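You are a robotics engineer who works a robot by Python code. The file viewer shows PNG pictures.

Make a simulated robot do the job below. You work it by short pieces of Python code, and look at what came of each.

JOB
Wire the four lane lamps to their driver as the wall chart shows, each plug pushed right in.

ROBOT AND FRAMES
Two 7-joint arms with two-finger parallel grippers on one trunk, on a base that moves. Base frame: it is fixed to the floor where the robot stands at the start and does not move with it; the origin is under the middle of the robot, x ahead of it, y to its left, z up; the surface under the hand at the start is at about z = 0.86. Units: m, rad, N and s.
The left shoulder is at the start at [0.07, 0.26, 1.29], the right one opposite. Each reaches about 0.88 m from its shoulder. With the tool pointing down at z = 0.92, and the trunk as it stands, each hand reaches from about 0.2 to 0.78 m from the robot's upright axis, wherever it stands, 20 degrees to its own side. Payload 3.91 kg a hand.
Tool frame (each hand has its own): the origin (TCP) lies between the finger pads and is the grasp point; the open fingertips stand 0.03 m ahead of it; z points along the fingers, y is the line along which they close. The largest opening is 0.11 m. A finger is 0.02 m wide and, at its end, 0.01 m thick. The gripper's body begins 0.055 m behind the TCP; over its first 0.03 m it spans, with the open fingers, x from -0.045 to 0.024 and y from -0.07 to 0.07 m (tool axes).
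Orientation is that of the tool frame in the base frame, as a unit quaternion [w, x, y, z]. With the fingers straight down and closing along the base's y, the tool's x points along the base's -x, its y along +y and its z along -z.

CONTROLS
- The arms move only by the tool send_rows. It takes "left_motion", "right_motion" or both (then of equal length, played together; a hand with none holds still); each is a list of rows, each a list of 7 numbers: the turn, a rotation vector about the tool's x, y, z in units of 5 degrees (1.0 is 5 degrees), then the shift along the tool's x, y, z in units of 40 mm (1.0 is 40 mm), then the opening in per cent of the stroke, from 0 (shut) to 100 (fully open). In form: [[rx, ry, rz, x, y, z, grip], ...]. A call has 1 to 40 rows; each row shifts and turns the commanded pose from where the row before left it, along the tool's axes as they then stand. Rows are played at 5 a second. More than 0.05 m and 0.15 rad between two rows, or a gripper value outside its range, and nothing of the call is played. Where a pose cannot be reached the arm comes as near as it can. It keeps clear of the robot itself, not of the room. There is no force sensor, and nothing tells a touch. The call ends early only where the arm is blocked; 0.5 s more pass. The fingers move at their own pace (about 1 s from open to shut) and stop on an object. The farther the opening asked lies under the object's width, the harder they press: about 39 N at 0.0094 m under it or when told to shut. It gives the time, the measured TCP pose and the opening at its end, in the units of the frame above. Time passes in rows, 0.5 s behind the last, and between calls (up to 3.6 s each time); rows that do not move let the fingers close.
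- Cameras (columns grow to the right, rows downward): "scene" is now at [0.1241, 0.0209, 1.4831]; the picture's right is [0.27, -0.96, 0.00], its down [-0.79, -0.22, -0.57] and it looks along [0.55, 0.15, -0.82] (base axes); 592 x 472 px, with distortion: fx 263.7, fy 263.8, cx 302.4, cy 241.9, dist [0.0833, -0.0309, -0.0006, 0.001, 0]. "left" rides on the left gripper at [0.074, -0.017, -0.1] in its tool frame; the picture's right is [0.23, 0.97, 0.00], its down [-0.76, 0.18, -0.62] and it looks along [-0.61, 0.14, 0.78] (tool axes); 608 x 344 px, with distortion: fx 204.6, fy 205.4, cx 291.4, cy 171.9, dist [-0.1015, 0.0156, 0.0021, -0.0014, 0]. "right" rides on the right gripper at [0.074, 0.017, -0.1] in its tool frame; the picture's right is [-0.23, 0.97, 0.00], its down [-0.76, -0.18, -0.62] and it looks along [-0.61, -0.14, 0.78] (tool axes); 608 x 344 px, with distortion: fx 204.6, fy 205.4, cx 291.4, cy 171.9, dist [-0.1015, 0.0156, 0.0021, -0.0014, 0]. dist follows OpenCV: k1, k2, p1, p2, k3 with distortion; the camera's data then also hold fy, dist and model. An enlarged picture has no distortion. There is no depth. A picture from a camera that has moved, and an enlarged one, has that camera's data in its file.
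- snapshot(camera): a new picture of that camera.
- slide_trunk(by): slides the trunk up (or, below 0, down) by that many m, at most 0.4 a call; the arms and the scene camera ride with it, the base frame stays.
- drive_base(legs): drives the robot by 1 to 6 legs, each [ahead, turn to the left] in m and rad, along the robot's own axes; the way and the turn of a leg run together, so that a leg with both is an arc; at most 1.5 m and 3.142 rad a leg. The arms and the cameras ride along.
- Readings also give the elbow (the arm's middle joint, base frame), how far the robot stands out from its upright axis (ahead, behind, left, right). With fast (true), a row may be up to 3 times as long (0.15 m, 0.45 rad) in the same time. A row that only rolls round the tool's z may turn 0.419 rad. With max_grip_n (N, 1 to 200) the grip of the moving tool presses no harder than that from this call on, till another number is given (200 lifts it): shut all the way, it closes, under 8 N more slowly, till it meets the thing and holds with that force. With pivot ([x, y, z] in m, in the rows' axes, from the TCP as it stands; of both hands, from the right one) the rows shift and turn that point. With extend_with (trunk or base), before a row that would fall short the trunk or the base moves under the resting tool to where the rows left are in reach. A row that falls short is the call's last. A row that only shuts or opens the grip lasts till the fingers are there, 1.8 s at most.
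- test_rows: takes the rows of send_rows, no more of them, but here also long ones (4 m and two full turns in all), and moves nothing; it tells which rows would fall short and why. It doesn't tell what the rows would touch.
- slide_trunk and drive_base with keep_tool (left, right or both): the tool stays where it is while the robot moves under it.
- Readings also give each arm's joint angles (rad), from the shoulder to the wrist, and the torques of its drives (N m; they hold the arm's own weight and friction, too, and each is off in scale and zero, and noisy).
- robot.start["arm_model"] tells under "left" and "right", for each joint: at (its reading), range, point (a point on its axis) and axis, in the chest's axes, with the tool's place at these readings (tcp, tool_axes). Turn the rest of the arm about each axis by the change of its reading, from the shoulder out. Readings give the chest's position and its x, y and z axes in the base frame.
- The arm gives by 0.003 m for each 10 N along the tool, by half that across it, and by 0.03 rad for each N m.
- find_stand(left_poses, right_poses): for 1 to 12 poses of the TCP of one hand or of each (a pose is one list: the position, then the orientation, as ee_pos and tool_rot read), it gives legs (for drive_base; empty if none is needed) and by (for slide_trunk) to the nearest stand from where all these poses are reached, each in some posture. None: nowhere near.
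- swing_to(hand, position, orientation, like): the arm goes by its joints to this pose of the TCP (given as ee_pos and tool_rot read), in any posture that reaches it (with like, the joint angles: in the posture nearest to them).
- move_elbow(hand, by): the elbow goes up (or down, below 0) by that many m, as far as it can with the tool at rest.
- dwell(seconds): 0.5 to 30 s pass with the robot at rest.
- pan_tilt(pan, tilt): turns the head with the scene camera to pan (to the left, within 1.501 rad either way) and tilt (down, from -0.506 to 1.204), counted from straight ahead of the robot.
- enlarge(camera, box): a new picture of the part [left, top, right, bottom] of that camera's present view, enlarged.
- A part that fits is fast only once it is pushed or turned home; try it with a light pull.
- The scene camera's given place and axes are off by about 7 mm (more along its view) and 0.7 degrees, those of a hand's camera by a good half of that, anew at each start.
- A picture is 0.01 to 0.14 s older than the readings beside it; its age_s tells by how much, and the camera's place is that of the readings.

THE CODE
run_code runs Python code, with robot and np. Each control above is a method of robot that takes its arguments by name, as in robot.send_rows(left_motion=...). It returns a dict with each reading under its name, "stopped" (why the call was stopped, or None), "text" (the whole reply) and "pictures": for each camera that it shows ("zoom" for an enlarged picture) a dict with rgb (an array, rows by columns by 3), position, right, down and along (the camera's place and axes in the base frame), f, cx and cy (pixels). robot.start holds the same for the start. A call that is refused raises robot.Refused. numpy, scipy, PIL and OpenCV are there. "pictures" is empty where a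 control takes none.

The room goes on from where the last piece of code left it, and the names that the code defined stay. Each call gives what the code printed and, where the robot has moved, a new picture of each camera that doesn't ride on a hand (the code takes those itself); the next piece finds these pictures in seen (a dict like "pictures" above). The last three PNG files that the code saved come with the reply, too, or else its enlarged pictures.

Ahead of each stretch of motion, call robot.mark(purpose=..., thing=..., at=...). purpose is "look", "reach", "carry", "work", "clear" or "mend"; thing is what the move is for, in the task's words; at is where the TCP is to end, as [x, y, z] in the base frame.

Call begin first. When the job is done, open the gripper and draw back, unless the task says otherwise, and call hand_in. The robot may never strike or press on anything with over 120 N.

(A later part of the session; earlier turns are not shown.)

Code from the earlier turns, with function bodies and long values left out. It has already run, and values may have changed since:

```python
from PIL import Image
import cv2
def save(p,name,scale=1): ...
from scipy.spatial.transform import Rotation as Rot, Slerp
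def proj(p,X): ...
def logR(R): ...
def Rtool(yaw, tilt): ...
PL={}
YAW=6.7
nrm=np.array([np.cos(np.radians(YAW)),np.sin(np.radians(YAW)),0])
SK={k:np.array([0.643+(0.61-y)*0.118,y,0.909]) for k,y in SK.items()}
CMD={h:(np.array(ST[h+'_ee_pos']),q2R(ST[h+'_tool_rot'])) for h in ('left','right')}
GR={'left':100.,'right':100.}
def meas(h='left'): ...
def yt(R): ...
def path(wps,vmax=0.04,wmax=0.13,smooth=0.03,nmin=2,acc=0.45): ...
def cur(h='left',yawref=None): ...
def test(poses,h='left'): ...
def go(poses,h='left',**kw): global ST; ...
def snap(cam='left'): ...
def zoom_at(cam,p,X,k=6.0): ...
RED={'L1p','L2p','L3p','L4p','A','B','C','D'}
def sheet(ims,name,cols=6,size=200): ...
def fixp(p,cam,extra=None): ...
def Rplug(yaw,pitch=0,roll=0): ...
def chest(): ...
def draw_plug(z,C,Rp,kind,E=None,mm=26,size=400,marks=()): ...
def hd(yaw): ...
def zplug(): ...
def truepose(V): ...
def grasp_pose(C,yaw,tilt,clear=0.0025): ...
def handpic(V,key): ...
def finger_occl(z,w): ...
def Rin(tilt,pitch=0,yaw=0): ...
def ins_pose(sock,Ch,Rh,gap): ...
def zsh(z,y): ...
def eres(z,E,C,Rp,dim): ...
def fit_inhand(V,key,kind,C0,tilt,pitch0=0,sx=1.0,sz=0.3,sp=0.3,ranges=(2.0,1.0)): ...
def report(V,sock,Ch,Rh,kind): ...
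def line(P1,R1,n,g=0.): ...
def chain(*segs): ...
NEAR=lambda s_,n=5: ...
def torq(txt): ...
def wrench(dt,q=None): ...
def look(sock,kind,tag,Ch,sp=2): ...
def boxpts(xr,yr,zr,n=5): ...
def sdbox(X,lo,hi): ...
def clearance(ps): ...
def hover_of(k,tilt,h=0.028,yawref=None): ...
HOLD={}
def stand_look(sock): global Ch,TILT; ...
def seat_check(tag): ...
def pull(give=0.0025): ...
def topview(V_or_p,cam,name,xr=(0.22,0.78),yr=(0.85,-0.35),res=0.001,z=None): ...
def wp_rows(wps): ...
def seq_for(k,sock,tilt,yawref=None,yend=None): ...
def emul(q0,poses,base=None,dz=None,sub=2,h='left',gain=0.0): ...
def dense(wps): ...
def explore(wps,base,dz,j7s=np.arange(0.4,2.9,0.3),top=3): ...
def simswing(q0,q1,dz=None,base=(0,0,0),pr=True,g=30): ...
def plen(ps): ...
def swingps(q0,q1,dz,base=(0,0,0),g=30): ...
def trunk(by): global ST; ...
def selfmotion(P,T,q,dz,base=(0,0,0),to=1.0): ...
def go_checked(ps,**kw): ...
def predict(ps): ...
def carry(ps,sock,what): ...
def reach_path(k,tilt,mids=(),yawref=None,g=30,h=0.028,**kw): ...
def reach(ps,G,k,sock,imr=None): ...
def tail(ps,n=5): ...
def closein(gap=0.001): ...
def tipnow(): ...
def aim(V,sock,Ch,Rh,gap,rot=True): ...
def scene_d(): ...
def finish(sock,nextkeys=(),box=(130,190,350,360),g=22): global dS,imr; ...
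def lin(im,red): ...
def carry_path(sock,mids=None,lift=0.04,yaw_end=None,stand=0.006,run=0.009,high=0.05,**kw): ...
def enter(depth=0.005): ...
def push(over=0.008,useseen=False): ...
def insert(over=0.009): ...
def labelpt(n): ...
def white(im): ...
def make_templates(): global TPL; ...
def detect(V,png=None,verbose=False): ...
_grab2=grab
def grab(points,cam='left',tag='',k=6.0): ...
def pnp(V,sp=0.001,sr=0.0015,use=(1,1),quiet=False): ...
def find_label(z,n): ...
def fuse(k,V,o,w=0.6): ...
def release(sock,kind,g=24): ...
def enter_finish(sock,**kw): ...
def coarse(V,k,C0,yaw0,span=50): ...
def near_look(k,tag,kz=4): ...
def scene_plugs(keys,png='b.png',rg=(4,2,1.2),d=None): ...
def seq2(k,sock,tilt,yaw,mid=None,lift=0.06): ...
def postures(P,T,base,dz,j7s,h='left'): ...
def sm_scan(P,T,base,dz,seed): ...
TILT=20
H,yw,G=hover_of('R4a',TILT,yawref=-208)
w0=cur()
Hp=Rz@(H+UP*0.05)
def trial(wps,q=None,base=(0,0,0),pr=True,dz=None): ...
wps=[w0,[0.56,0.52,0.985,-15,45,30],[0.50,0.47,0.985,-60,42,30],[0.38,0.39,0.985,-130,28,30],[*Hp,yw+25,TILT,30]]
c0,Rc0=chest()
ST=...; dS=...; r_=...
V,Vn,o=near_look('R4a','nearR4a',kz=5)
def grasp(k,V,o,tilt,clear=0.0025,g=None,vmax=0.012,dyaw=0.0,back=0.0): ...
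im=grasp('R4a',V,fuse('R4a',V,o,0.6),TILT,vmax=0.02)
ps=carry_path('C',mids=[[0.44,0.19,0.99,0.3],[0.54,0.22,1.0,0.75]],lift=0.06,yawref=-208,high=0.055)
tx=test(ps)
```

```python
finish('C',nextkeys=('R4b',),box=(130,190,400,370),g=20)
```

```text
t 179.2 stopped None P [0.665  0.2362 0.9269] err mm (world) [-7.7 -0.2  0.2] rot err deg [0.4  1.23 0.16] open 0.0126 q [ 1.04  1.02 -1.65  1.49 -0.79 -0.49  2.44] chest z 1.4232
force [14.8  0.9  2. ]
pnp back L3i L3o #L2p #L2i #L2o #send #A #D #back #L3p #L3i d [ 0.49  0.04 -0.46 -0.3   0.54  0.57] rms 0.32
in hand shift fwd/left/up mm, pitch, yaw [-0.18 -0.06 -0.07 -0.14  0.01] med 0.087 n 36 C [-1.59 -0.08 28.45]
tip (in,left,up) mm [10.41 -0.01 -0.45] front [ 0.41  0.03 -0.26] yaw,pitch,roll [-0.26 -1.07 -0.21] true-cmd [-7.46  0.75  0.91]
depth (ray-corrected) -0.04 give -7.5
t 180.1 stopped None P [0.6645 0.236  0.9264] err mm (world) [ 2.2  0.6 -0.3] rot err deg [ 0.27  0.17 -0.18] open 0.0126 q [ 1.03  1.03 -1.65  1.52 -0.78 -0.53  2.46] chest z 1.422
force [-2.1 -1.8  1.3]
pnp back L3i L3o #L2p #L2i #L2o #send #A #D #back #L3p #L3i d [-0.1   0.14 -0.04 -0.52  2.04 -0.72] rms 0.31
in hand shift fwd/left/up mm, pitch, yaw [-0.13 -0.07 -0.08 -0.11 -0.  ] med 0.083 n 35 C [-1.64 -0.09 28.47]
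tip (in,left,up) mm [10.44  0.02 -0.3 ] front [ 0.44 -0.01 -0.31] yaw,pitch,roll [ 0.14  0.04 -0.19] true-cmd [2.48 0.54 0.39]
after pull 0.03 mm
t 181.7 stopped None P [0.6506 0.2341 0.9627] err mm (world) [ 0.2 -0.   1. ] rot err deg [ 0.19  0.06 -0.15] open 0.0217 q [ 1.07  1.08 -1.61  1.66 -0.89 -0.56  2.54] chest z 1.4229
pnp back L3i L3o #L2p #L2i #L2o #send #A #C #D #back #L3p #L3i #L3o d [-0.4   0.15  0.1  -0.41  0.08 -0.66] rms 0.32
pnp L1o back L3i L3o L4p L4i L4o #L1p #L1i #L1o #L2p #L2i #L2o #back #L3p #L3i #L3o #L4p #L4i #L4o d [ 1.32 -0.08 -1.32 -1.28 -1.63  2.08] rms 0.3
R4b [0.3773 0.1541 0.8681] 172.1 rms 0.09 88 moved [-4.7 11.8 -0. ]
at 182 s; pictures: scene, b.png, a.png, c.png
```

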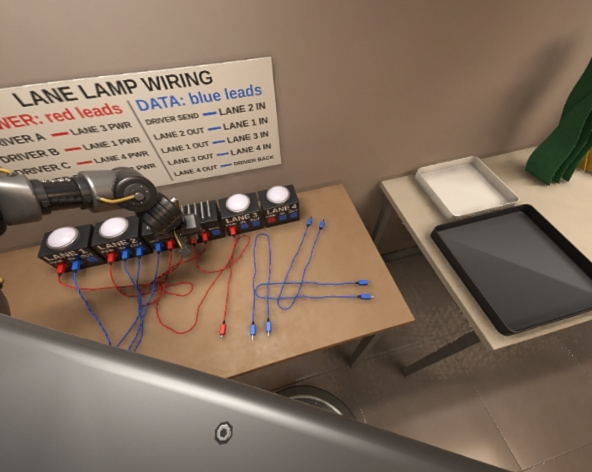

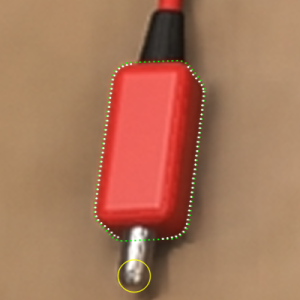

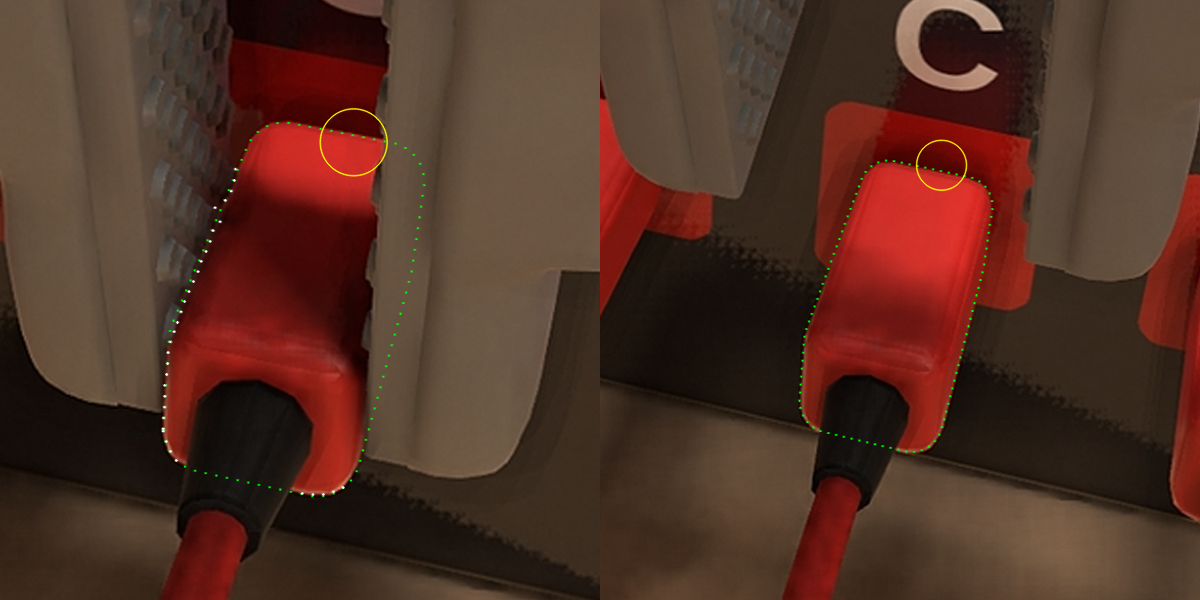

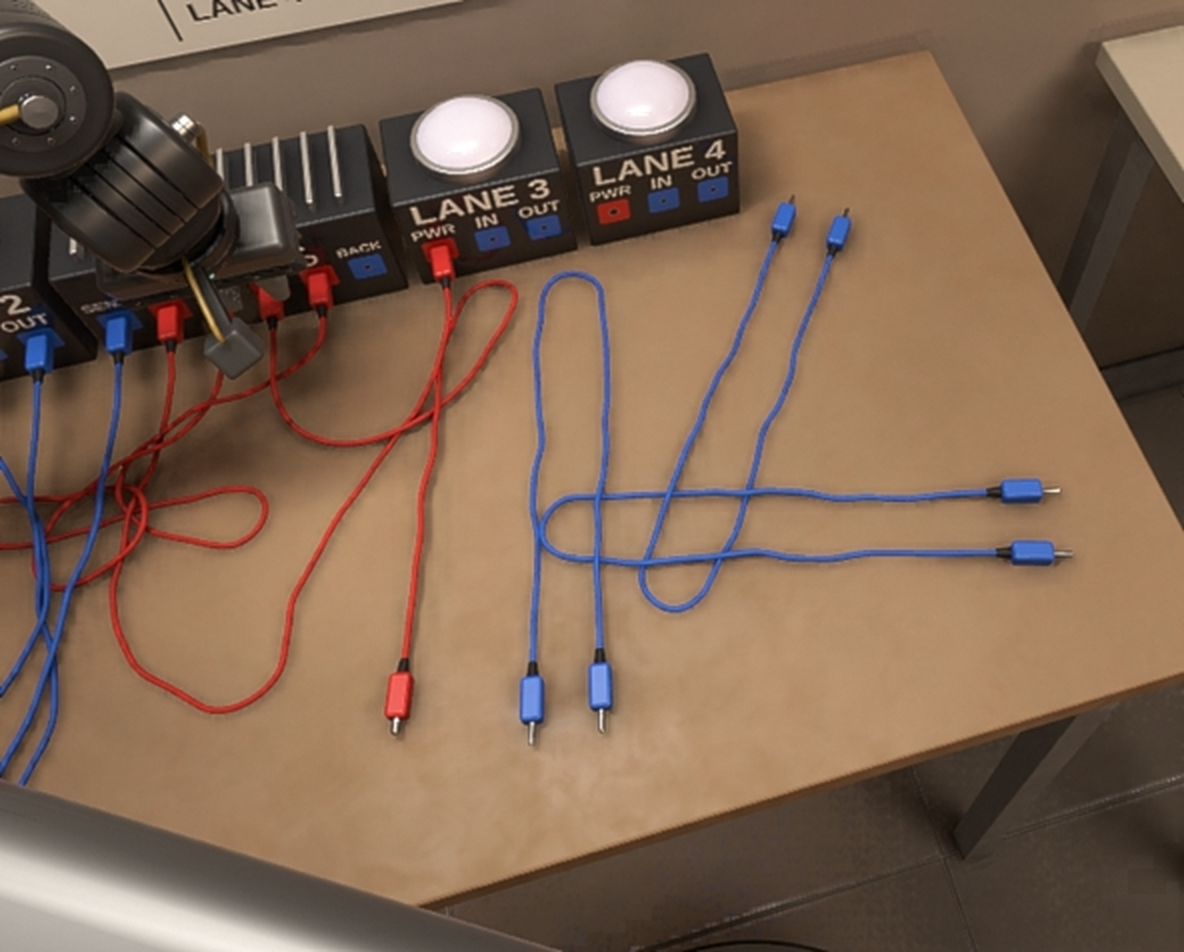

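```python
ps,G=reach_path('R4b',TILT,mids=[[0.57,0.21,0.99,0.2],[0.45,0.17,0.98,0.75]],yawref=-188,h=0.03);tx=test(ps);print(len(ps),clearance(ps),tx);predict(ps)
assert tx.startswith('every')
V,Vn,o=reach(ps,G,'R4b','L4p')
```

```text
28 clear mm: body 60 fingers 24 body-table 105 every row is in reach
emul err 0.0001 marg 0.38 j5 smin 0.102 elbow z 1.30 end [ 1.14  0.83 -1.94  1.92 -1.08 -0.16 -0.25]
t 187.6 stopped None P [0.4002 0.1523 0.9251] err mm (world) [1.2 1.2 2.2] rot err deg [-0.58 -0.28  0.05] open 0.0328 q [ 1.15  0.83 -1.96  1.92 -1.07 -0.14 -0.25] chest z 1.4219
R4b free z [0.378  0.1546 0.8684] dz mm 0.29 171.8 rms 0.048 87 moved [0.6 0.5 0.3] -0.3
true-cmd [0.62 0.76 2.29]
at 188 s; pictures: scene, a.png, l.png
```

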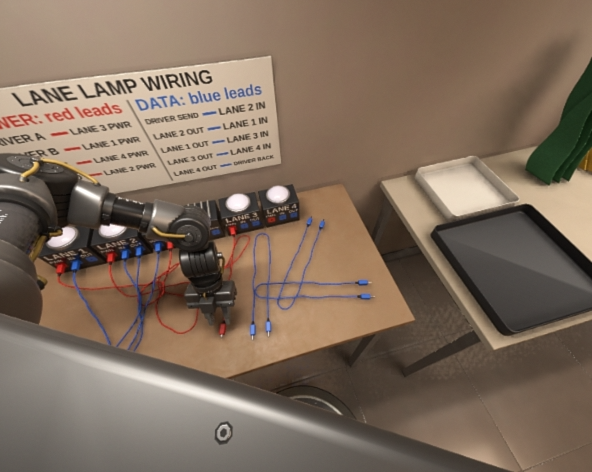

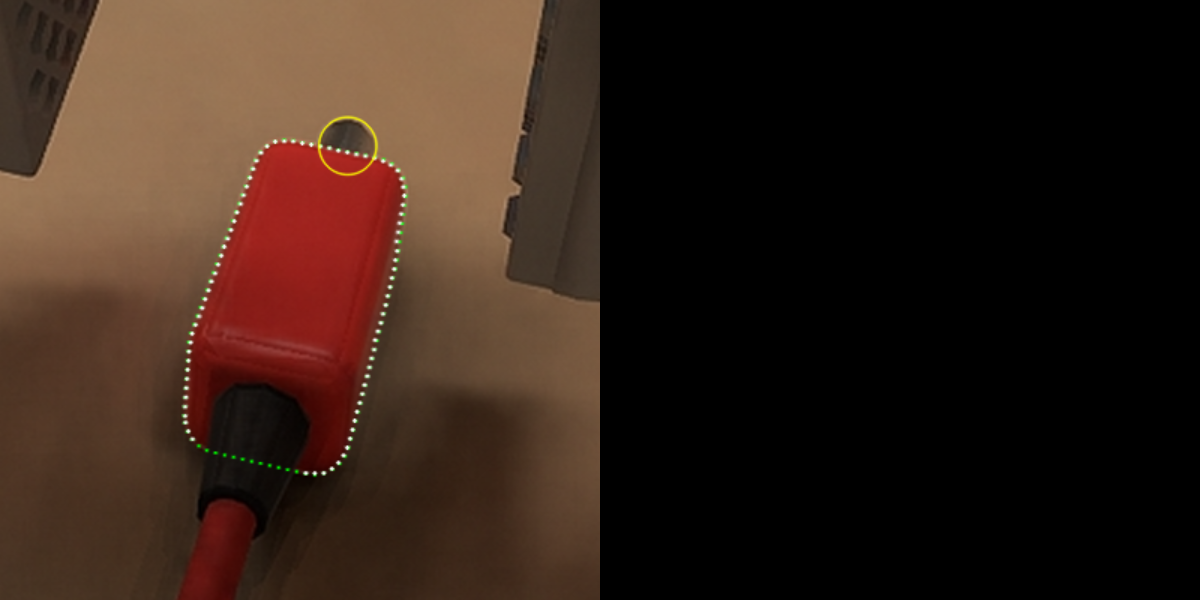

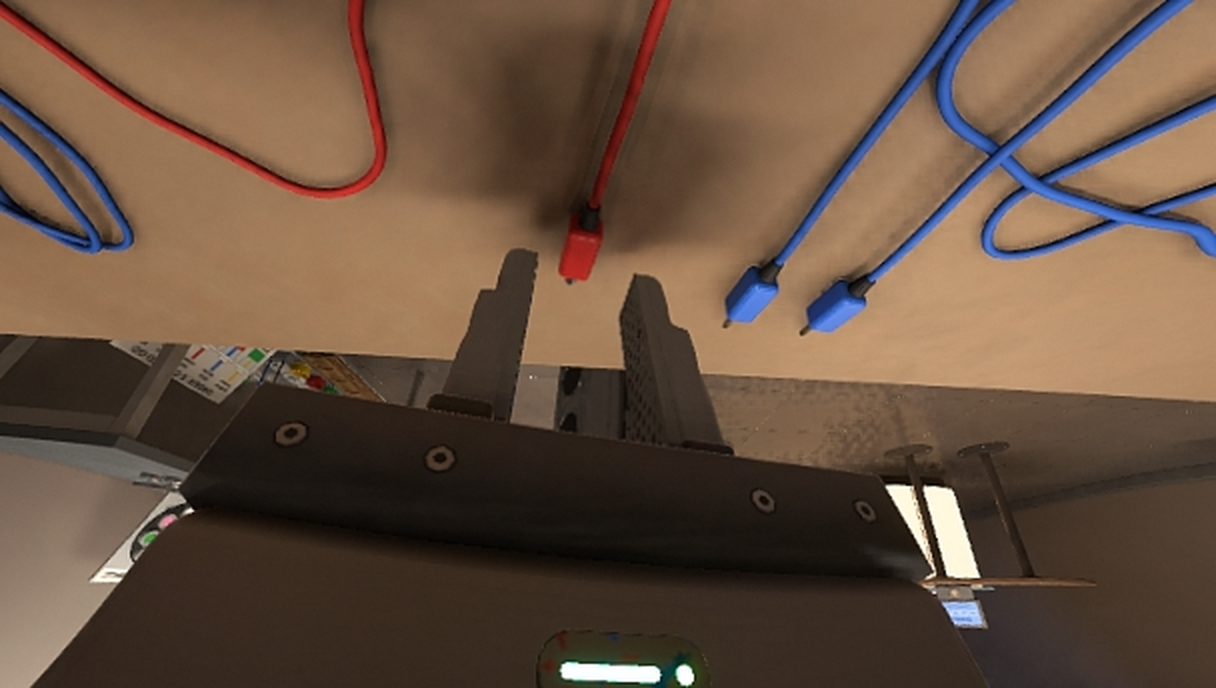

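```python
im=grasp('R4b',V,fuse('R4b',V,o,0.5),TILT)
ok=0.0115<ST['left_opening']<0.0145
OFF=np.array([0.0003,0.0005,0.0006])
ps=carry_path('L4p',mids=[[0.45,0.11,0.985,0.33],[0.57,0.02,0.985,0.75]],lift=0.055,yawref=-188,high=0.035);tail(ps,6);tx=test(ps);print(len(ps),clearance(ps),tx);predict(ps)
assert ok and tx.startswith('every');carry(ps,'L4p','red');print(tipnow()*1e3)
```

```text
range seen-plane mm -0.42
t 189.9 stopped None P [0.3905 0.1518 0.8933] err mm (world) [ 1.8 -0.4  0.7] rot err deg [-0.08 -0.2  -0.02] open 0.013 q [ 1.08  0.8  -1.97  1.85 -1.02 -0.18 -0.3 ] chest z 1.4219
C0 [-1.81 -0.19 28.81]
in hand shift fwd/left/up mm, pitch, yaw [1.04 0.03 0.5  0.05 0.01] med 0.052 n 46 C [-2.96  0.03 28.7 ]
[(-52, 20, 43, -14), (-40, 11, 39, -6), (-28, 2, 34, 1), (-16, 0, 12, 5), (-9, 0, 0, 6), (-4, 0, 0, 6)]
31 clear mm: body 28 fingers 23 body-table 89 every row is in reach
emul err 0.0001 marg 0.21 j7 smin 0.106 elbow z 1.26 end [ 1.12  0.4  -1.57  1.12 -1.07 -0.61  2.7 ]
t 196.6 stopped None P [ 0.6736 -0.027   0.9265] err mm (world) [ 0.1  0.  -0.1] rot err deg [-0.06  0.06 -0.21] open 0.013 q [ 1.11  0.4  -1.56  1.11 -1.07 -0.62  2.7 ] chest z 1.4224
pnp back L3i L3o L4i L4o #C #D #back #L3p #L3i #L4i #L4o d [ 0.33  0.28  0.19 -0.34  0.85 -0.11] rms 0.31
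in hand shift fwd/left/up mm, pitch, yaw [-0.21 -0.07 -0.07 -0.99 -0.06] med 0.085 n 34 C [-2.74 -0.04 28.7 ]
tip (in,left,up) mm [-6.02 -0.01 -0.54] front [-16.02  -0.03  -0.35] yaw,pitch,roll [ 0.14 -1.09  0.04] true-cmd [0.59 0.41 0.61]
[-5.8052  0.0835 -0.0538]
at 197 s; pictures: scene, a.png, l.png
```

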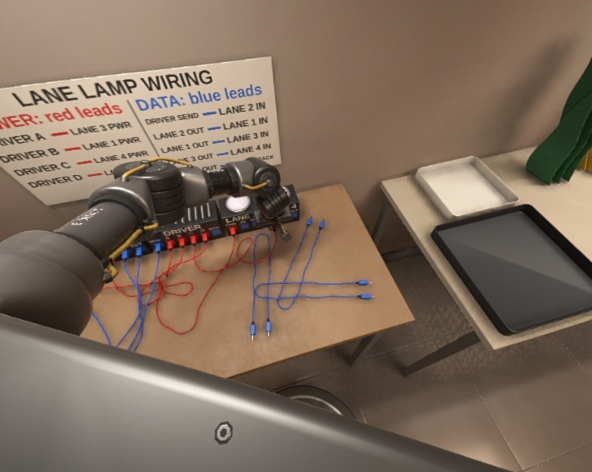

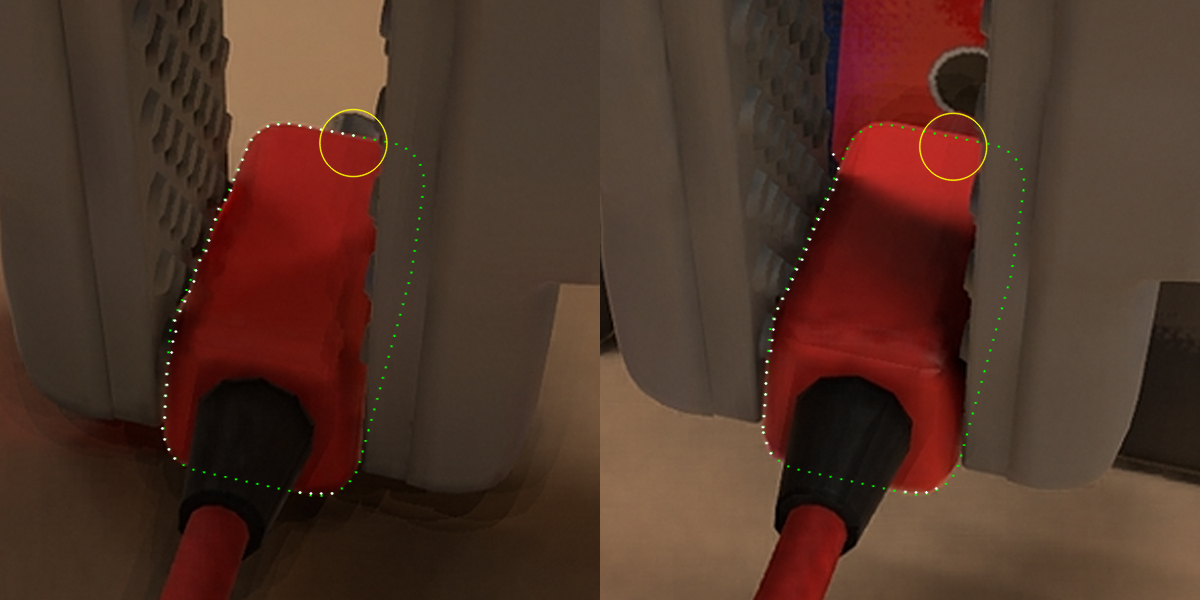

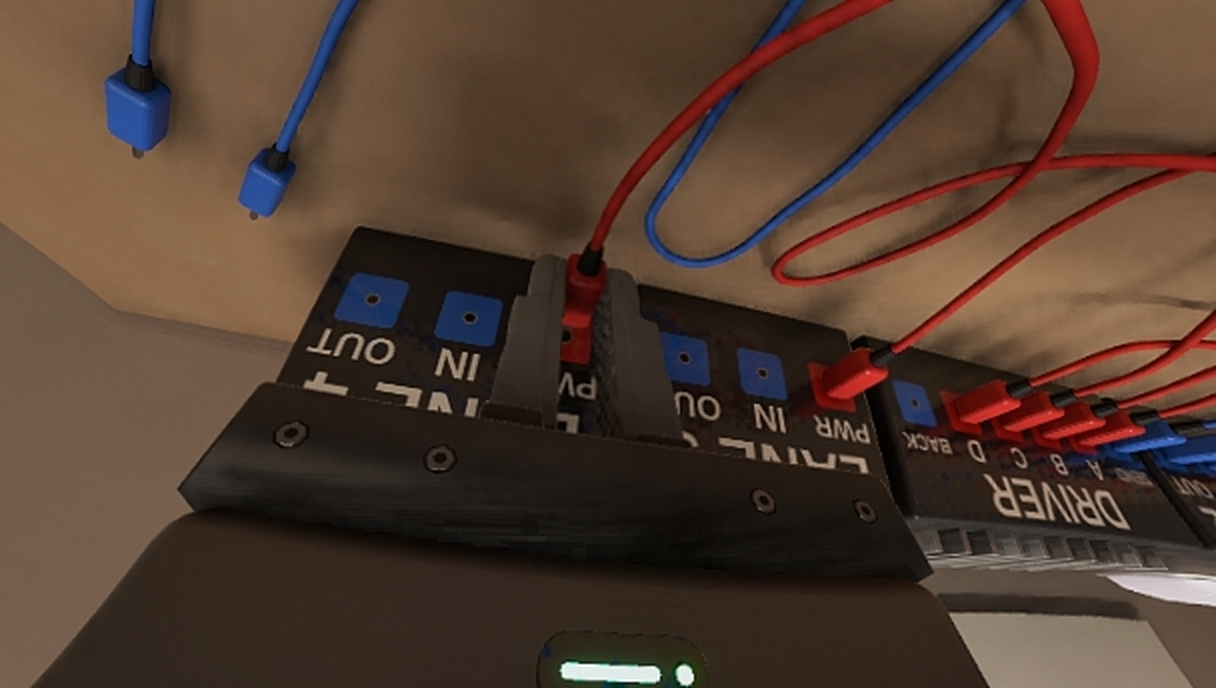

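```python
def side_check(V,socks,png='d.png',cam='left'):
    Vq=_grab2({'@'+s_:SK[s_]-nrm*0.014 for s_ in socks},cam,'side',6.0);ims=[]
    for s_ in socks:
        if '@'+s_ not in Vq['z']: continue
        z=fixp(Vq['z']['@'+s_],cam,V['d']);kind='R' if s_ in RED else 'B'
        im=draw_plug(z,SK[s_]-nrm*0.0137,Rplug(YAW),kind,None,mm=30,size=500);ims.append(im)
    sheet(ims,png,min(3,len(ims)),500)
side_check(HOLD['V'],['L3p','D','C','B','A','send'])
finish('L4p',nextkeys=('B3a','B3b','B4a','B4b'),box=(130,190,400,370),g=22)
Image.open('d.png').save('e.png')
```

```text
t 198.8 stopped None P [ 0.6914 -0.0254  0.9258] err mm (world) [-6.7 -0.9 -0.8] rot err deg [-0.49  1.02 -0.13] open 0.013 q [ 1.12  0.38 -1.55  0.99 -1.04 -0.55  2.61] chest z 1.423
force [13.8 -2.8  2.5]
pnp back L3i L3o L4i L4o #C #D #back #L3p #L3i #L3o #L4i #L4o d [ 0.26  0.93 -0.49 -0.21  0.05 -0.61] rms 0.33
in hand shift fwd/left/up mm, pitch, yaw [-0.14 -0.03 -0.05  0.01  0.01] med 0.08 n 34 C [-2.81 -0.   28.7 ]
tip (in,left,up) mm [10.99  0.08 -0.63] front [ 0.99  0.05 -0.46] yaw,pitch,roll [ 0.19 -0.95  0.33] true-cmd [-6.85  0.3   0.62]
depth (ray-corrected) 0.19 give -6.9
t 199.8 stopped None P [ 0.6909 -0.0255  0.9253] err mm (world) [ 2.6 -0.  -1.3] rot err deg [-0.39  0.08 -0.5 ] open 0.013 q [ 1.13  0.39 -1.58  1.04 -1.04 -0.57  2.66] chest z 1.4213
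force [-2.9 -1.7  3.7]
pnp back L3i L3o L4i L4o #C #D #back #L3p #L3i #L3o #L4i #L4o d [-0.08  0.6  -0.32 -0.27  0.18  0.52] rms 0.31
in hand shift fwd/left/up mm, pitch, yaw [-0.2  -0.03 -0.05  0.08 -0.01] med 0.078 n 34 C [-2.76 -0.01 28.69]
tip (in,left,up) mm [10.97  0.09 -0.51] front [ 0.97  0.01 -0.51] yaw,pitch,roll [0.44 0.03 0.18] true-cmd [2.61 0.21 0.13]
after pull -0.02 mm
t 201.4 stopped None P [ 0.6783 -0.0274  0.963 ] err mm (world) [ 1.9 -0.7  1.4] rot err deg [ 0.38  0.25 -0.18] open 0.0238 q [ 1.17  0.43 -1.53  1.19 -1.17 -0.61  2.76] chest z 1.4202
pnp back L3i L3o L4i L4o #C #D #back #L3p #L3i #L4i #L4o d [-0.23 -0.5  -0.48 -0.3   1.35  0.09] rms 0.38
pnp back L3i L3o L4o #L2i #L2o #send #A #B #C #D #back #L3p #L3i d [ 0.69  0.23 -1.09 -0.97 -0.96  2.32] rms 0.22
B3a [0.3603 0.0723 0.8681] 175.6 rms 0.33 89 moved [ 0.1  0.2 -0. ]
B3b [0.3611 0.0294 0.8681] 176.2 rms 0.34 88 moved [-0.1  0.5 -0. ]
B4a [ 0.7099 -0.1562  0.8681] -28.2 rms 0.09 89 moved [-0.  -0.1  0. ]
B4b [ 0.6882 -0.1969  0.8681] -28.2 rms 0.08 88 moved [-0.  -0.1  0. ]
at 201 s; pictures: scene, a.png, c.png, e.png
```

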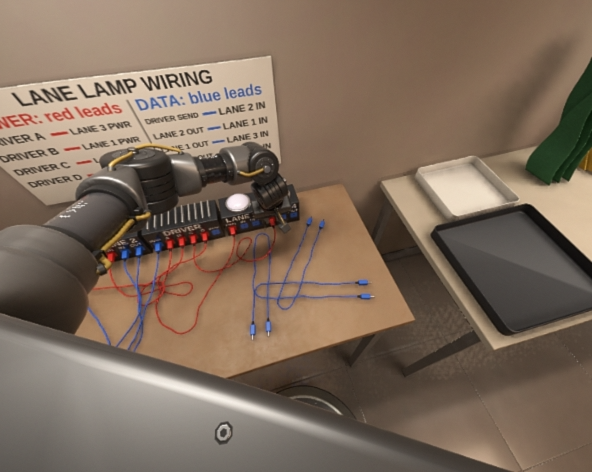

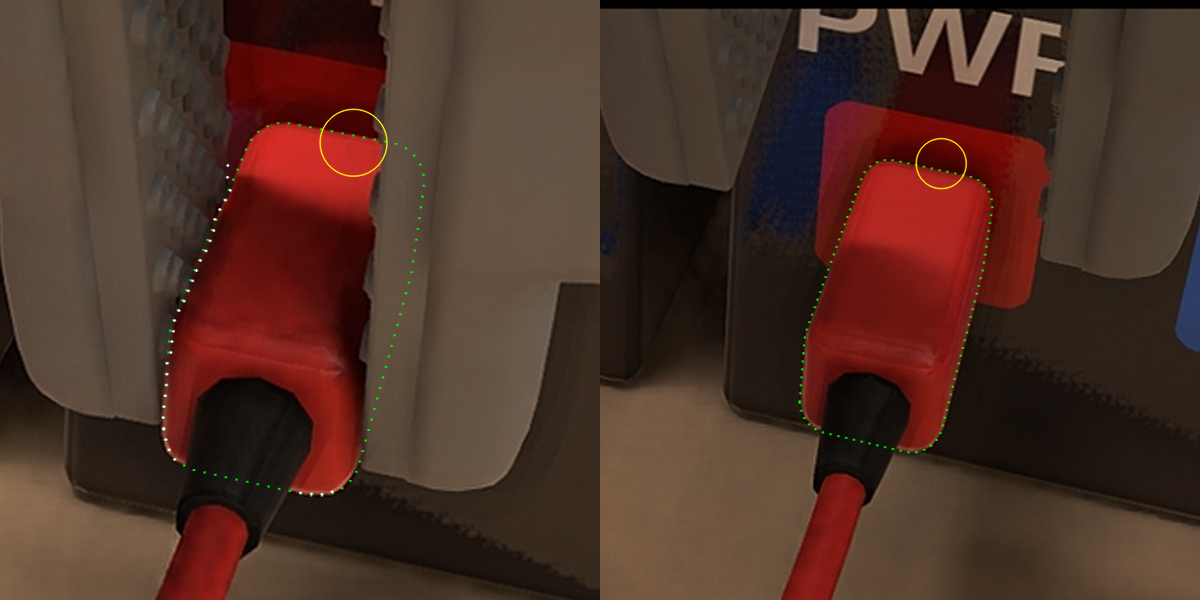

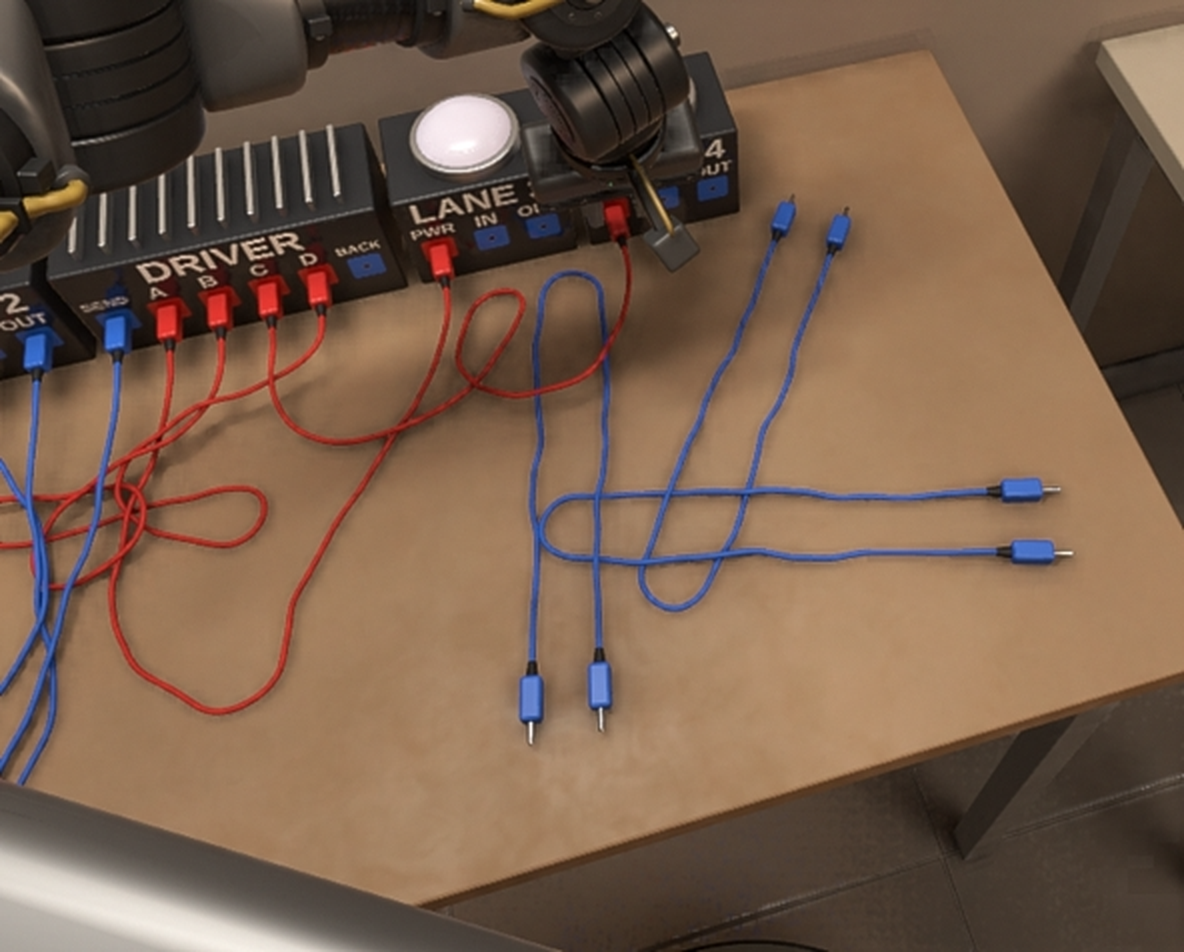

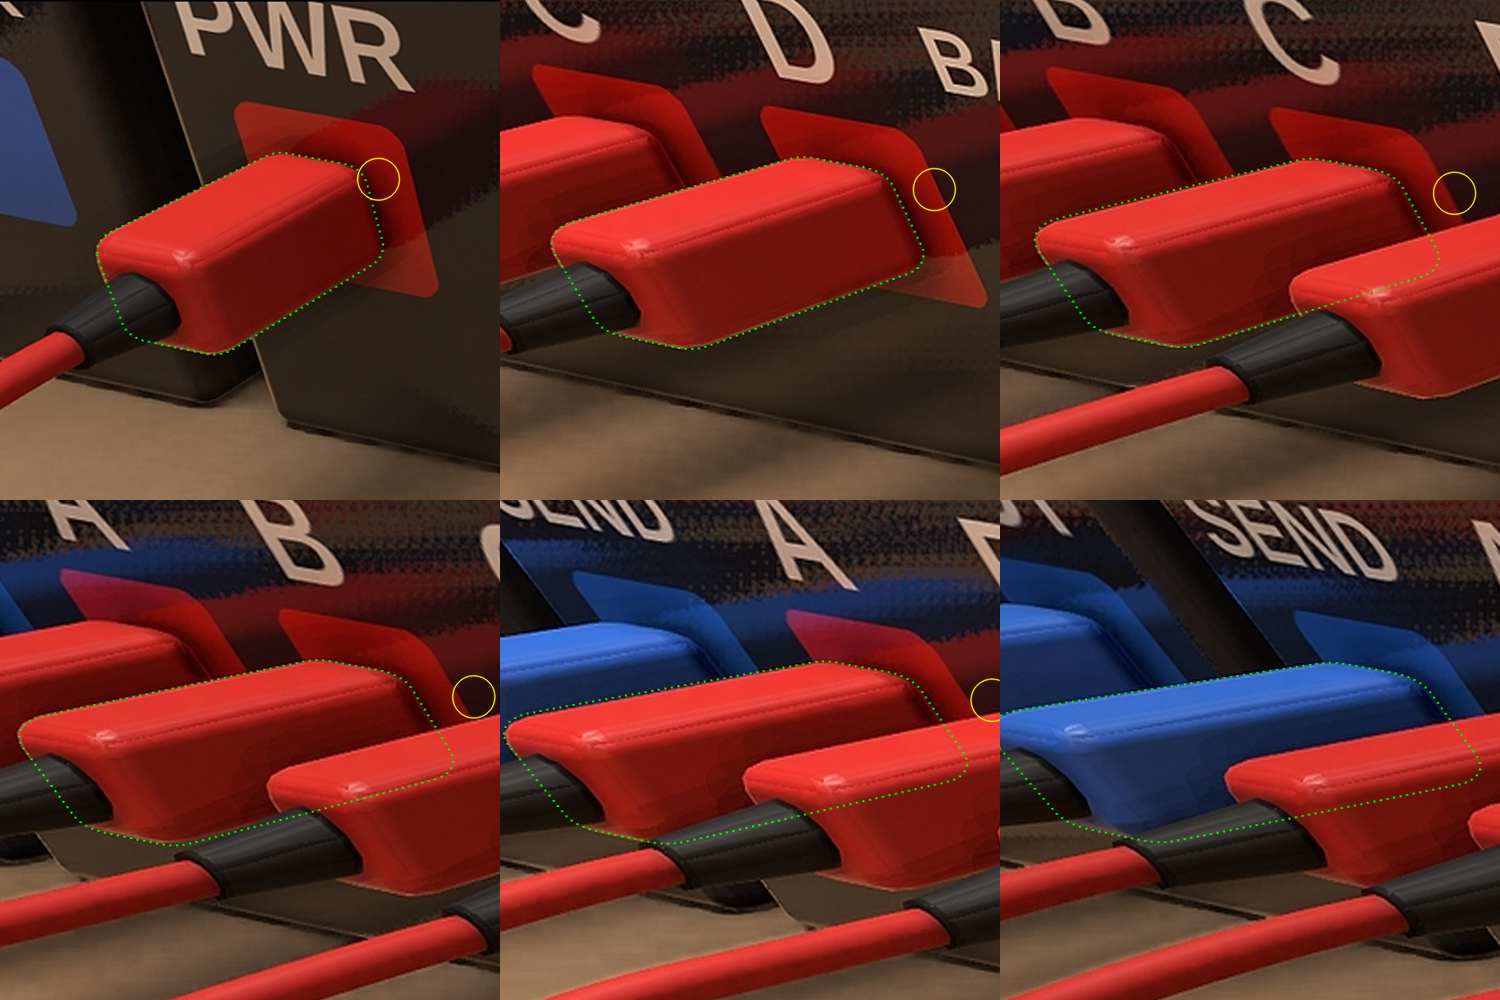

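```python
C,yw=PL['B4a']
for tl in(20,28,35,42):
    out=[]
    for dy in(0,8,16,24):
        G=grasp_pose(C,yw+dy,tl)-hd(yw+dy)*0.001;T=Rtool(yw+dy,tl);out.append('%d:'%dy+clearance([(G,T,26)]).replace('clear mm:','').replace('body-table','t'))
    print(tl,' | '.join(out))
zz=zoom_at('scene',snap('scene'),meas()[0]+meas()[1]@np.array([0,0,-0.07]),5);z=fixp(zz,'scene',dS);im=cv2.resize(z['rgb'].astype(np.uint8),None,fx=2,fy=2,interpolation=cv2.INTER_CUBIC)
Pm,Rm=meas()
for x_ in(-0.045,0.024):
    for y_ in(-0.07,0.07):
        a=proj(z,Pm+Rm@np.array([x_,y_,-0.055]))*2;b=proj(z,Pm+Rm@np.array([x_,y_,-0.085]))*2;cv2.line(im,tuple(a.astype(int).tolist()),tuple(b.astype(int).tolist()),(0,255,0) if x_>0 else (255,255,0),1)
Image.fromarray((255*(im/255.)**0.7).astype(np.uint8)).save('a.png')
zz=zoom_at('right',snap('right'),Pm+Rm@np.array([0,0,-0.06]),6);save(zz,'b.png',2)
```

```text
20 0: body -2 fingers 4 t 77 | 8: body -3 fingers 3 t 77 | 16: body -2 fingers 8 t 77 | 24: body 0 fingers 12 t 77
28 0: body -2 fingers 2 t 61 | 8: body 1 fingers 6 t 61 | 16: body 1 fingers 10 t 61 | 24: body 10 fingers 12 t 61
35 0: body 0 fingers 4 t 44 | 8: body 1 fingers 8 t 44 | 16: body 11 fingers 12 t 44 | 24: body 21 fingers 13 t 44
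42 0: body 1 fingers 6 t 27 | 8: body 11 fingers 10 t 27 | 16: body 22 fingers 12 t 27 | 24: body 33 fingers 13 t 27
at 201 s; pictures: a.png, b.png
```

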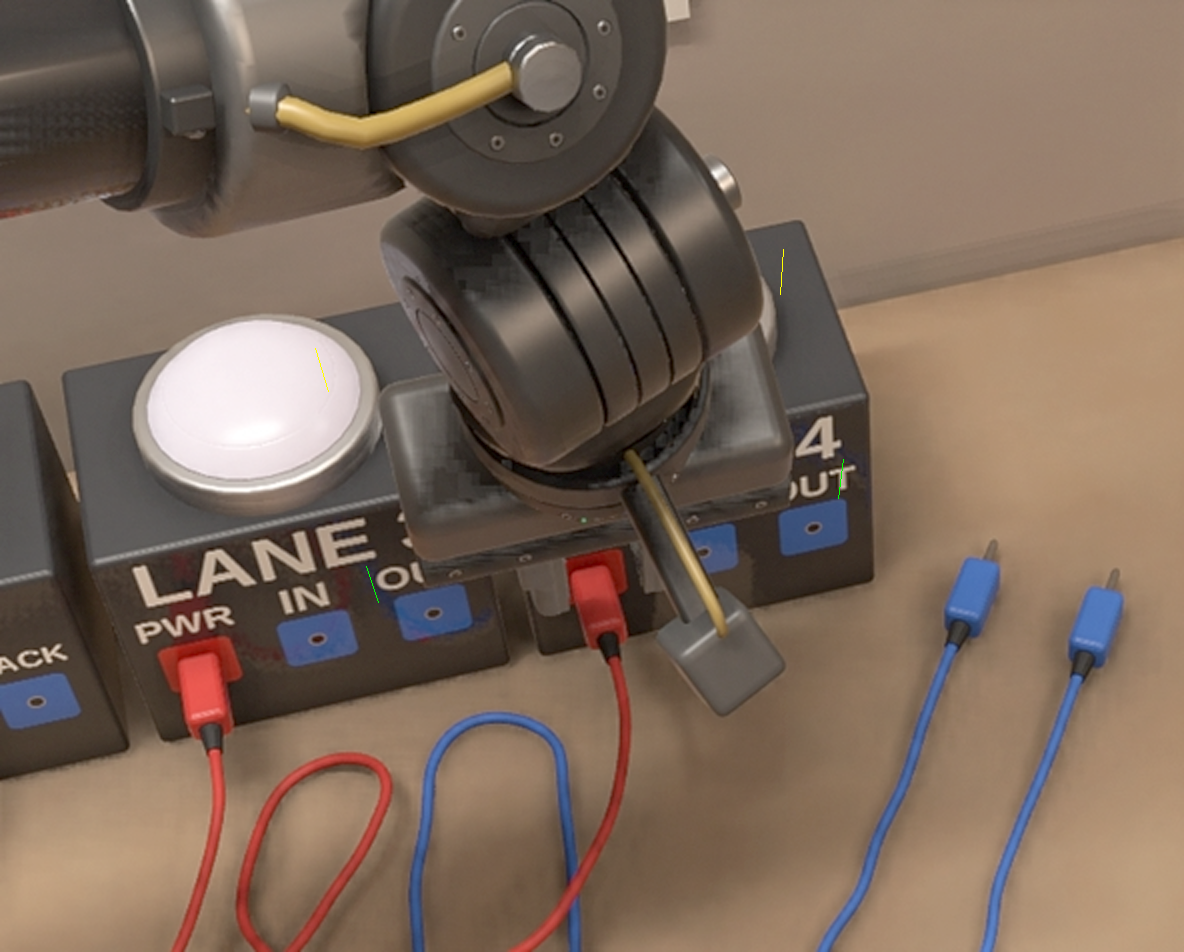

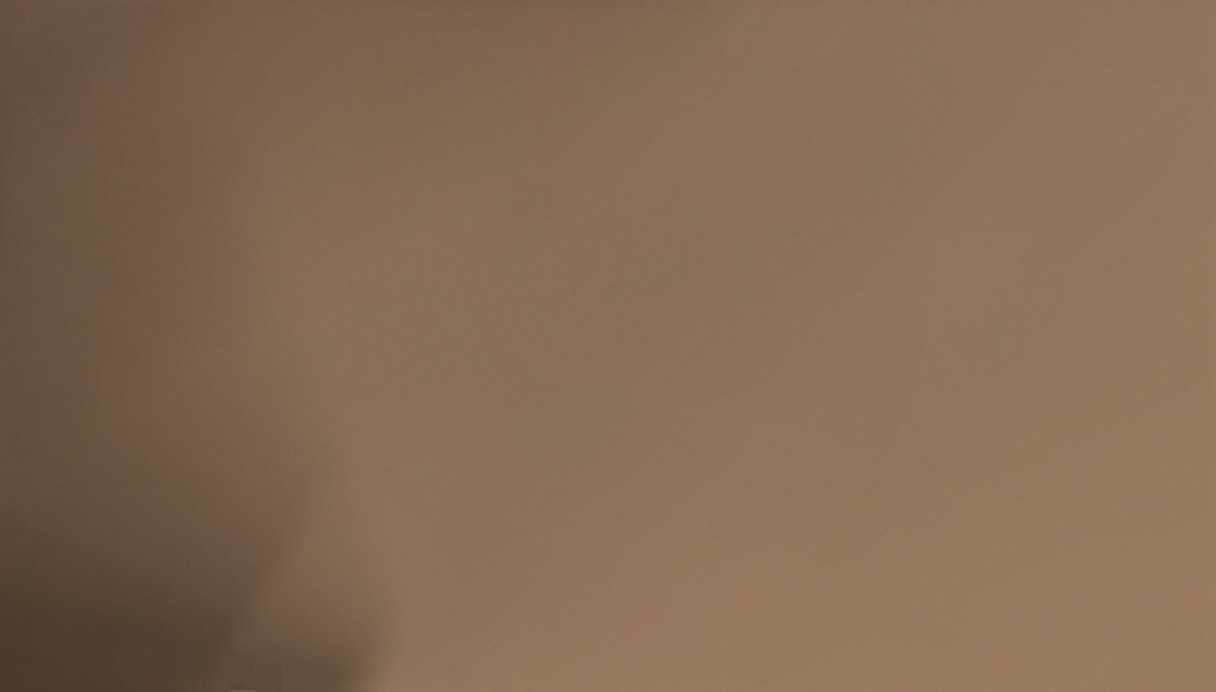

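```python
BODY=np.vstack([boxpts((-0.045,0.024),(-0.058,0.058),(-0.055,-0.115),8),boxpts((0.052,0.1),(-0.042,0.008),(-0.085,-0.135),3)])
for tl in(25,30,35):
    out=[]
    for dy in(0,8,14,20):
        G=grasp_pose(C,yw+dy,tl)-hd(yw+dy)*0.001;T=Rtool(yw+dy,tl);out.append('%d:'%dy+clearance([(G,T,25)]).replace('clear mm:','').replace('body-table','t'))
    print(tl,' | '.join(out))
PLsave=dict(PL);PL['B4a']=(C,yw+14)
w0=cur();q0=np.array(ST['left_joint angles'])
for name,wps in (('B4',seq2('B4a','L3o',30,-14,lift=0.04)+seq2('B4b','L4i',25,-28,lift=0.04)),('B3',seq2('B3a','L1o',20,-185)+seq2('B3b','L3i',20,-185)),('B5',seq2('B5a','back',20,-98)+seq2('B5b','L4o',20,-100))):
    q=q0;out=[]
    for a,b in zip([w0]+wps[:-1],wps):
        o_,w,m,sm=emul(q,dense([a,b]));q=o_[-1,:7];out.append('%.2f(j%d)%s'%(m.min(),m.argmin()+1,'!' if w>1e-3 else ''))
    print(name,' '.join(out),q.round(2));print(test(wp_rows(wps)))
PL=PLsave
```

```text
25 0: body 0 fingers 3 t 68 | 8: body 0 fingers 5 t 68 | 14: body 0 fingers 8 t 68 | 20: body 3 fingers 12 t 68
30 0: body 0 fingers 3 t 56 | 8: body 1 fingers 7 t 56 | 14: body 6 fingers 10 t 56 | 20: body 11 fingers 12 t 56
35 0: body 1 fingers 4 t 44 | 8: body 7 fingers 8 t 44 | 14: body 13 fingers 12 t 44 | 20: body 20 fingers 13 t 44
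B4 0.25(j7) 0.51(j2) 0.52(j2) 0.00(j7) 0.04(j7) 0.32(j7) 0.24(j7) 0.27(j7) 0.43(j2) 0.44(j2) 0.11(j5) 0.14(j5) 0.39(j7) 0.29(j5) [ 1.09  0.34 -1.37  1.11 -1.17 -0.81  2.67]
every row is in reach
B3 0.25(j7) 0.44(j3) 0.44(j3) 0.46(j4) 0.42(j3) 0.42(j3) 0.43(j3) 0.35(j3) 0.33(j3) 0.34(j3) 0.00(j7) 0.02(j7) 0.21(j7) 0.17(j7) [ 1.23  0.67 -1.71  1.46 -1.07 -0.56  2.83]
left hand would fall short: row 1, 2, 3, 4, 8, 9, 10, 11 (row 1: joint 6 at its end (1 is at the shoulder); short by 0.184 m and 1.728 rad; another posture of the arm reaches the last pose; with extend_with the robot looks for a place from which the rows are in reach)
B5 0.25(j7) 0.41(j2) 0.41(j2) 0.15(j7) 0.17(j7) 0.35(j7) 0.30(j7) 0.31(j7) 0.41(j2) 0.42(j2) 0.12(j7) 0.15(j7) 0.36(j7) 0.31(j7) [ 1.21  0.19 -1.57  0.86 -1.13 -0.54  2.69]
every row is in reach
at 201 s; pictures: scene
```

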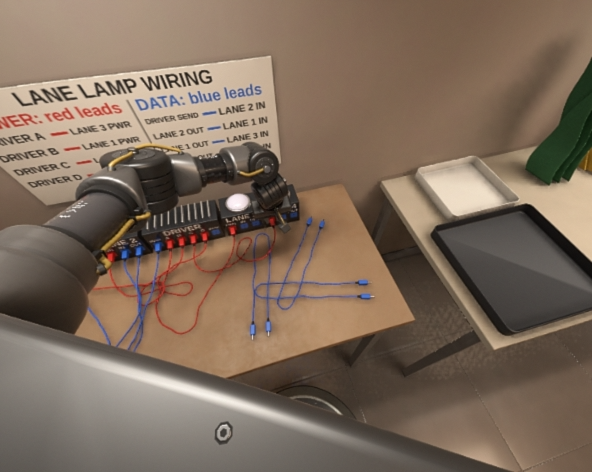

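```python
TILT=20
ps,G=reach_path('B3a',TILT,mids=[[0.60,0.0,0.99,0.2],[0.45,0.05,0.975,0.75]],yawref=-185,h=0.03);tx=test(ps);print(len(ps),clearance(ps),tx);predict(ps)
assert tx.startswith('every')
V,Vn,o=reach(ps,G,'B3a','L1o')
```

```text
28 clear mm: body 55 fingers 24 body-table 105 every row is in reach
emul err 0.0001 marg 0.25 j7 smin 0.112 elbow z 1.28 end [ 1.19  0.63 -1.99  1.9  -1.04 -0.14 -0.01]
t 207.4 stopped None P [0.3825 0.0711 0.9249] err mm (world) [0.4 0.5 2. ] rot err deg [-0.33 -0.16 -0.07] open 0.0328 q [ 1.19  0.62 -1.99  1.89 -1.03 -0.13 -0.01] chest z 1.423
B3a free z [0.3587 0.0725 0.8679] dz mm -0.22 175.24 rms 0.203 87 moved [-1.6  0.1 -0.2] -0.3
true-cmd [-0.12  0.02  3.  ]
at 207 s; pictures: scene, a.png, l.png
```

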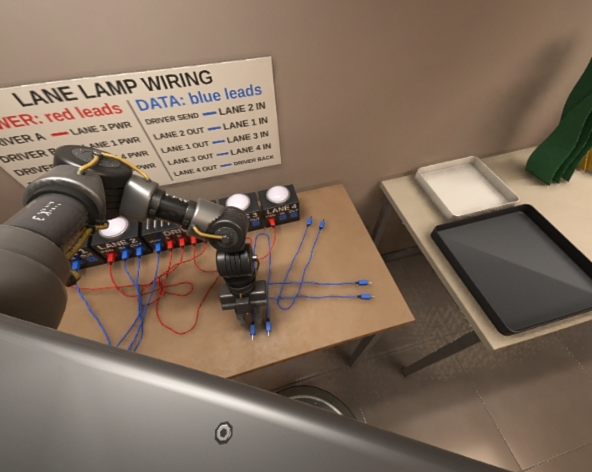

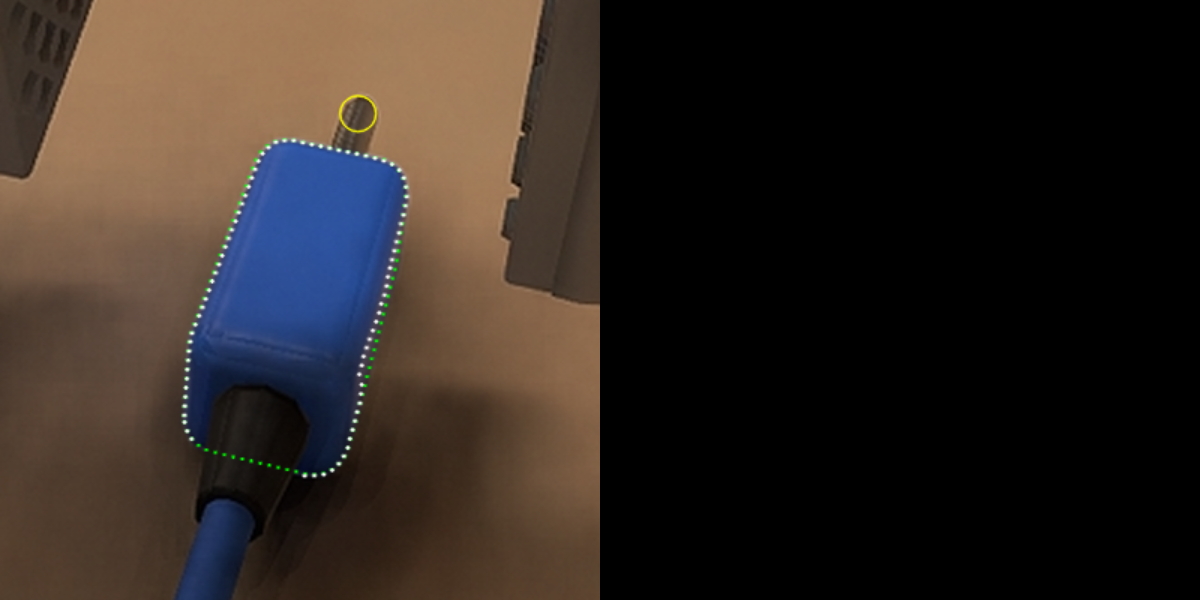

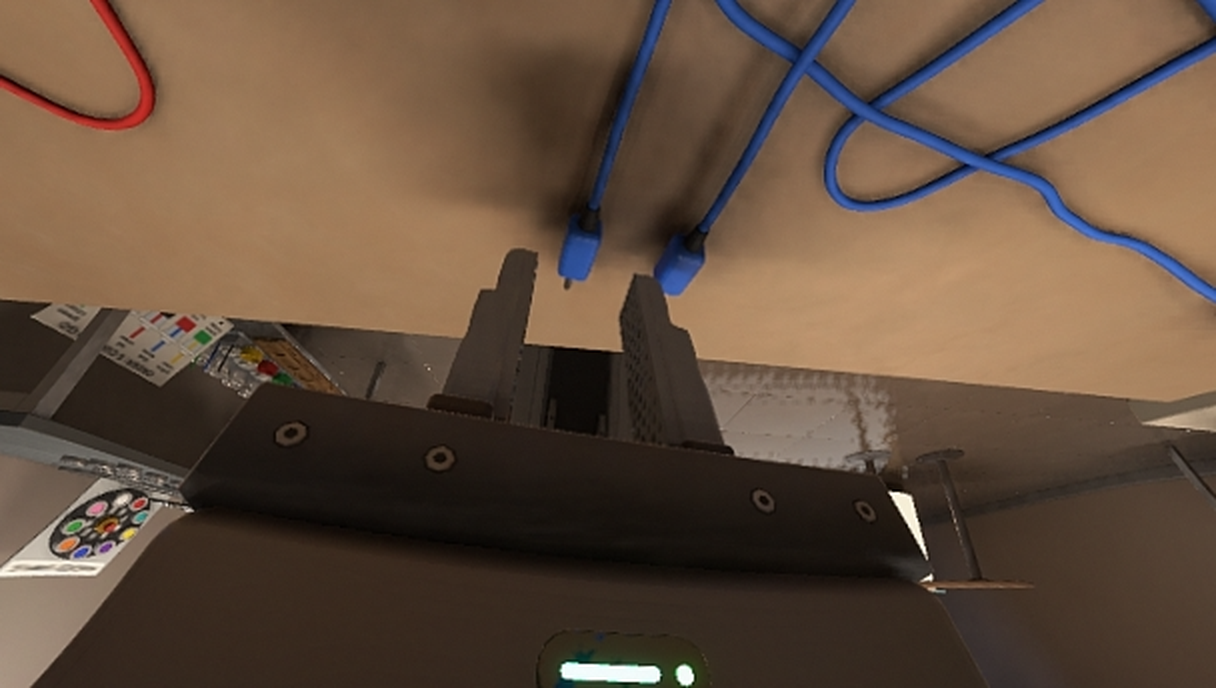

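```python
print(TILT, cur())
im=grasp('B3a',V,fuse('B3a',V,o,0.6),TILT); ok=0.0115<ST['left_opening']<0.0145
print(ok, ST['left_opening'])
ps=carry_path('L1o',mids=[[0.43,0.17,0.99,0.35],[0.52,0.38,1.0,0.8]],lift=0.055,yawref=-185,high=0.05); tail(ps,6); tx=test(ps); print(len(ps),clearance(ps),tx); predict(ps)
assert ok and tx.startswith('every'); carry(ps,'L1o','blue'); print(tipnow()*1e3)
```

```text
20 [np.float64(0.38211063363040504), np.float64(0.07064898825885128), np.float64(0.9229080809250471), np.float64(175.56613965382004), np.float64(20.000000000000004), 30.0]
range seen-plane mm 0.32
t 209.5 stopped None P [0.3729 0.0725 0.8925] err mm (world) [2.4 1.  0.9] rot err deg [-0.35 -0.16 -0.27] open 0.013 q [ 1.12  0.6  -2.    1.82 -0.99 -0.17 -0.07] chest z 1.423
C0 [-2.86  0.55 28.71]
in hand shift fwd/left/up mm, pitch, yaw [-0.11  0.07  0.21  0.04  0.02] med 0.068 n 46 C [-2.83  0.07 28.47]
True 0.013
[(-58, -53, 59, -11), (-41, -23, 54, -4), (-25, -1, 41, 3), (-15, 0, 12, 5), (-9, 0, 0, 6), (-4, 0, 0, 6)]
31 clear mm: body 32 fingers 27 body-table 88 every row is in reach
emul err 0.0001 marg 0.37 j4 smin 0.109 elbow z 1.27 end [ 0.98  1.43 -2.    1.3  -0.26 -0.02  2.1 ]
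t 216.2 stopped None P [0.6098 0.5293 0.9259] err mm (world) [-3.  -0.6 -0.5] rot err deg [ 0.29  0.19 -0.16] open 0.013 q [ 0.98  1.43 -1.99  1.3  -0.26 -0.02  2.1 ] chest z 1.4231
pnp #L1p #L2p #L2i #L2o #send d [ 0.02  0.65  0.7  -0.33 -0.15  1.08] rms 0.23
in hand shift fwd/left/up mm, pitch, yaw [ 0.09 -0.08 -0.04 -0.11  0.02] med 0.051 n 36 C [-2.9  -0.02 28.54]
tip (in,left,up) mm [-7.77 -0.29 -1.11] front [-21.77  -0.3   -1.04] yaw,pitch,roll [ 0.07 -0.27 -0.28] true-cmd [-1.44  0.35 -0.3 ]
[-7.8596 -0.2105 -1.0138]
at 217 s; pictures: scene, a.png, l.png
```

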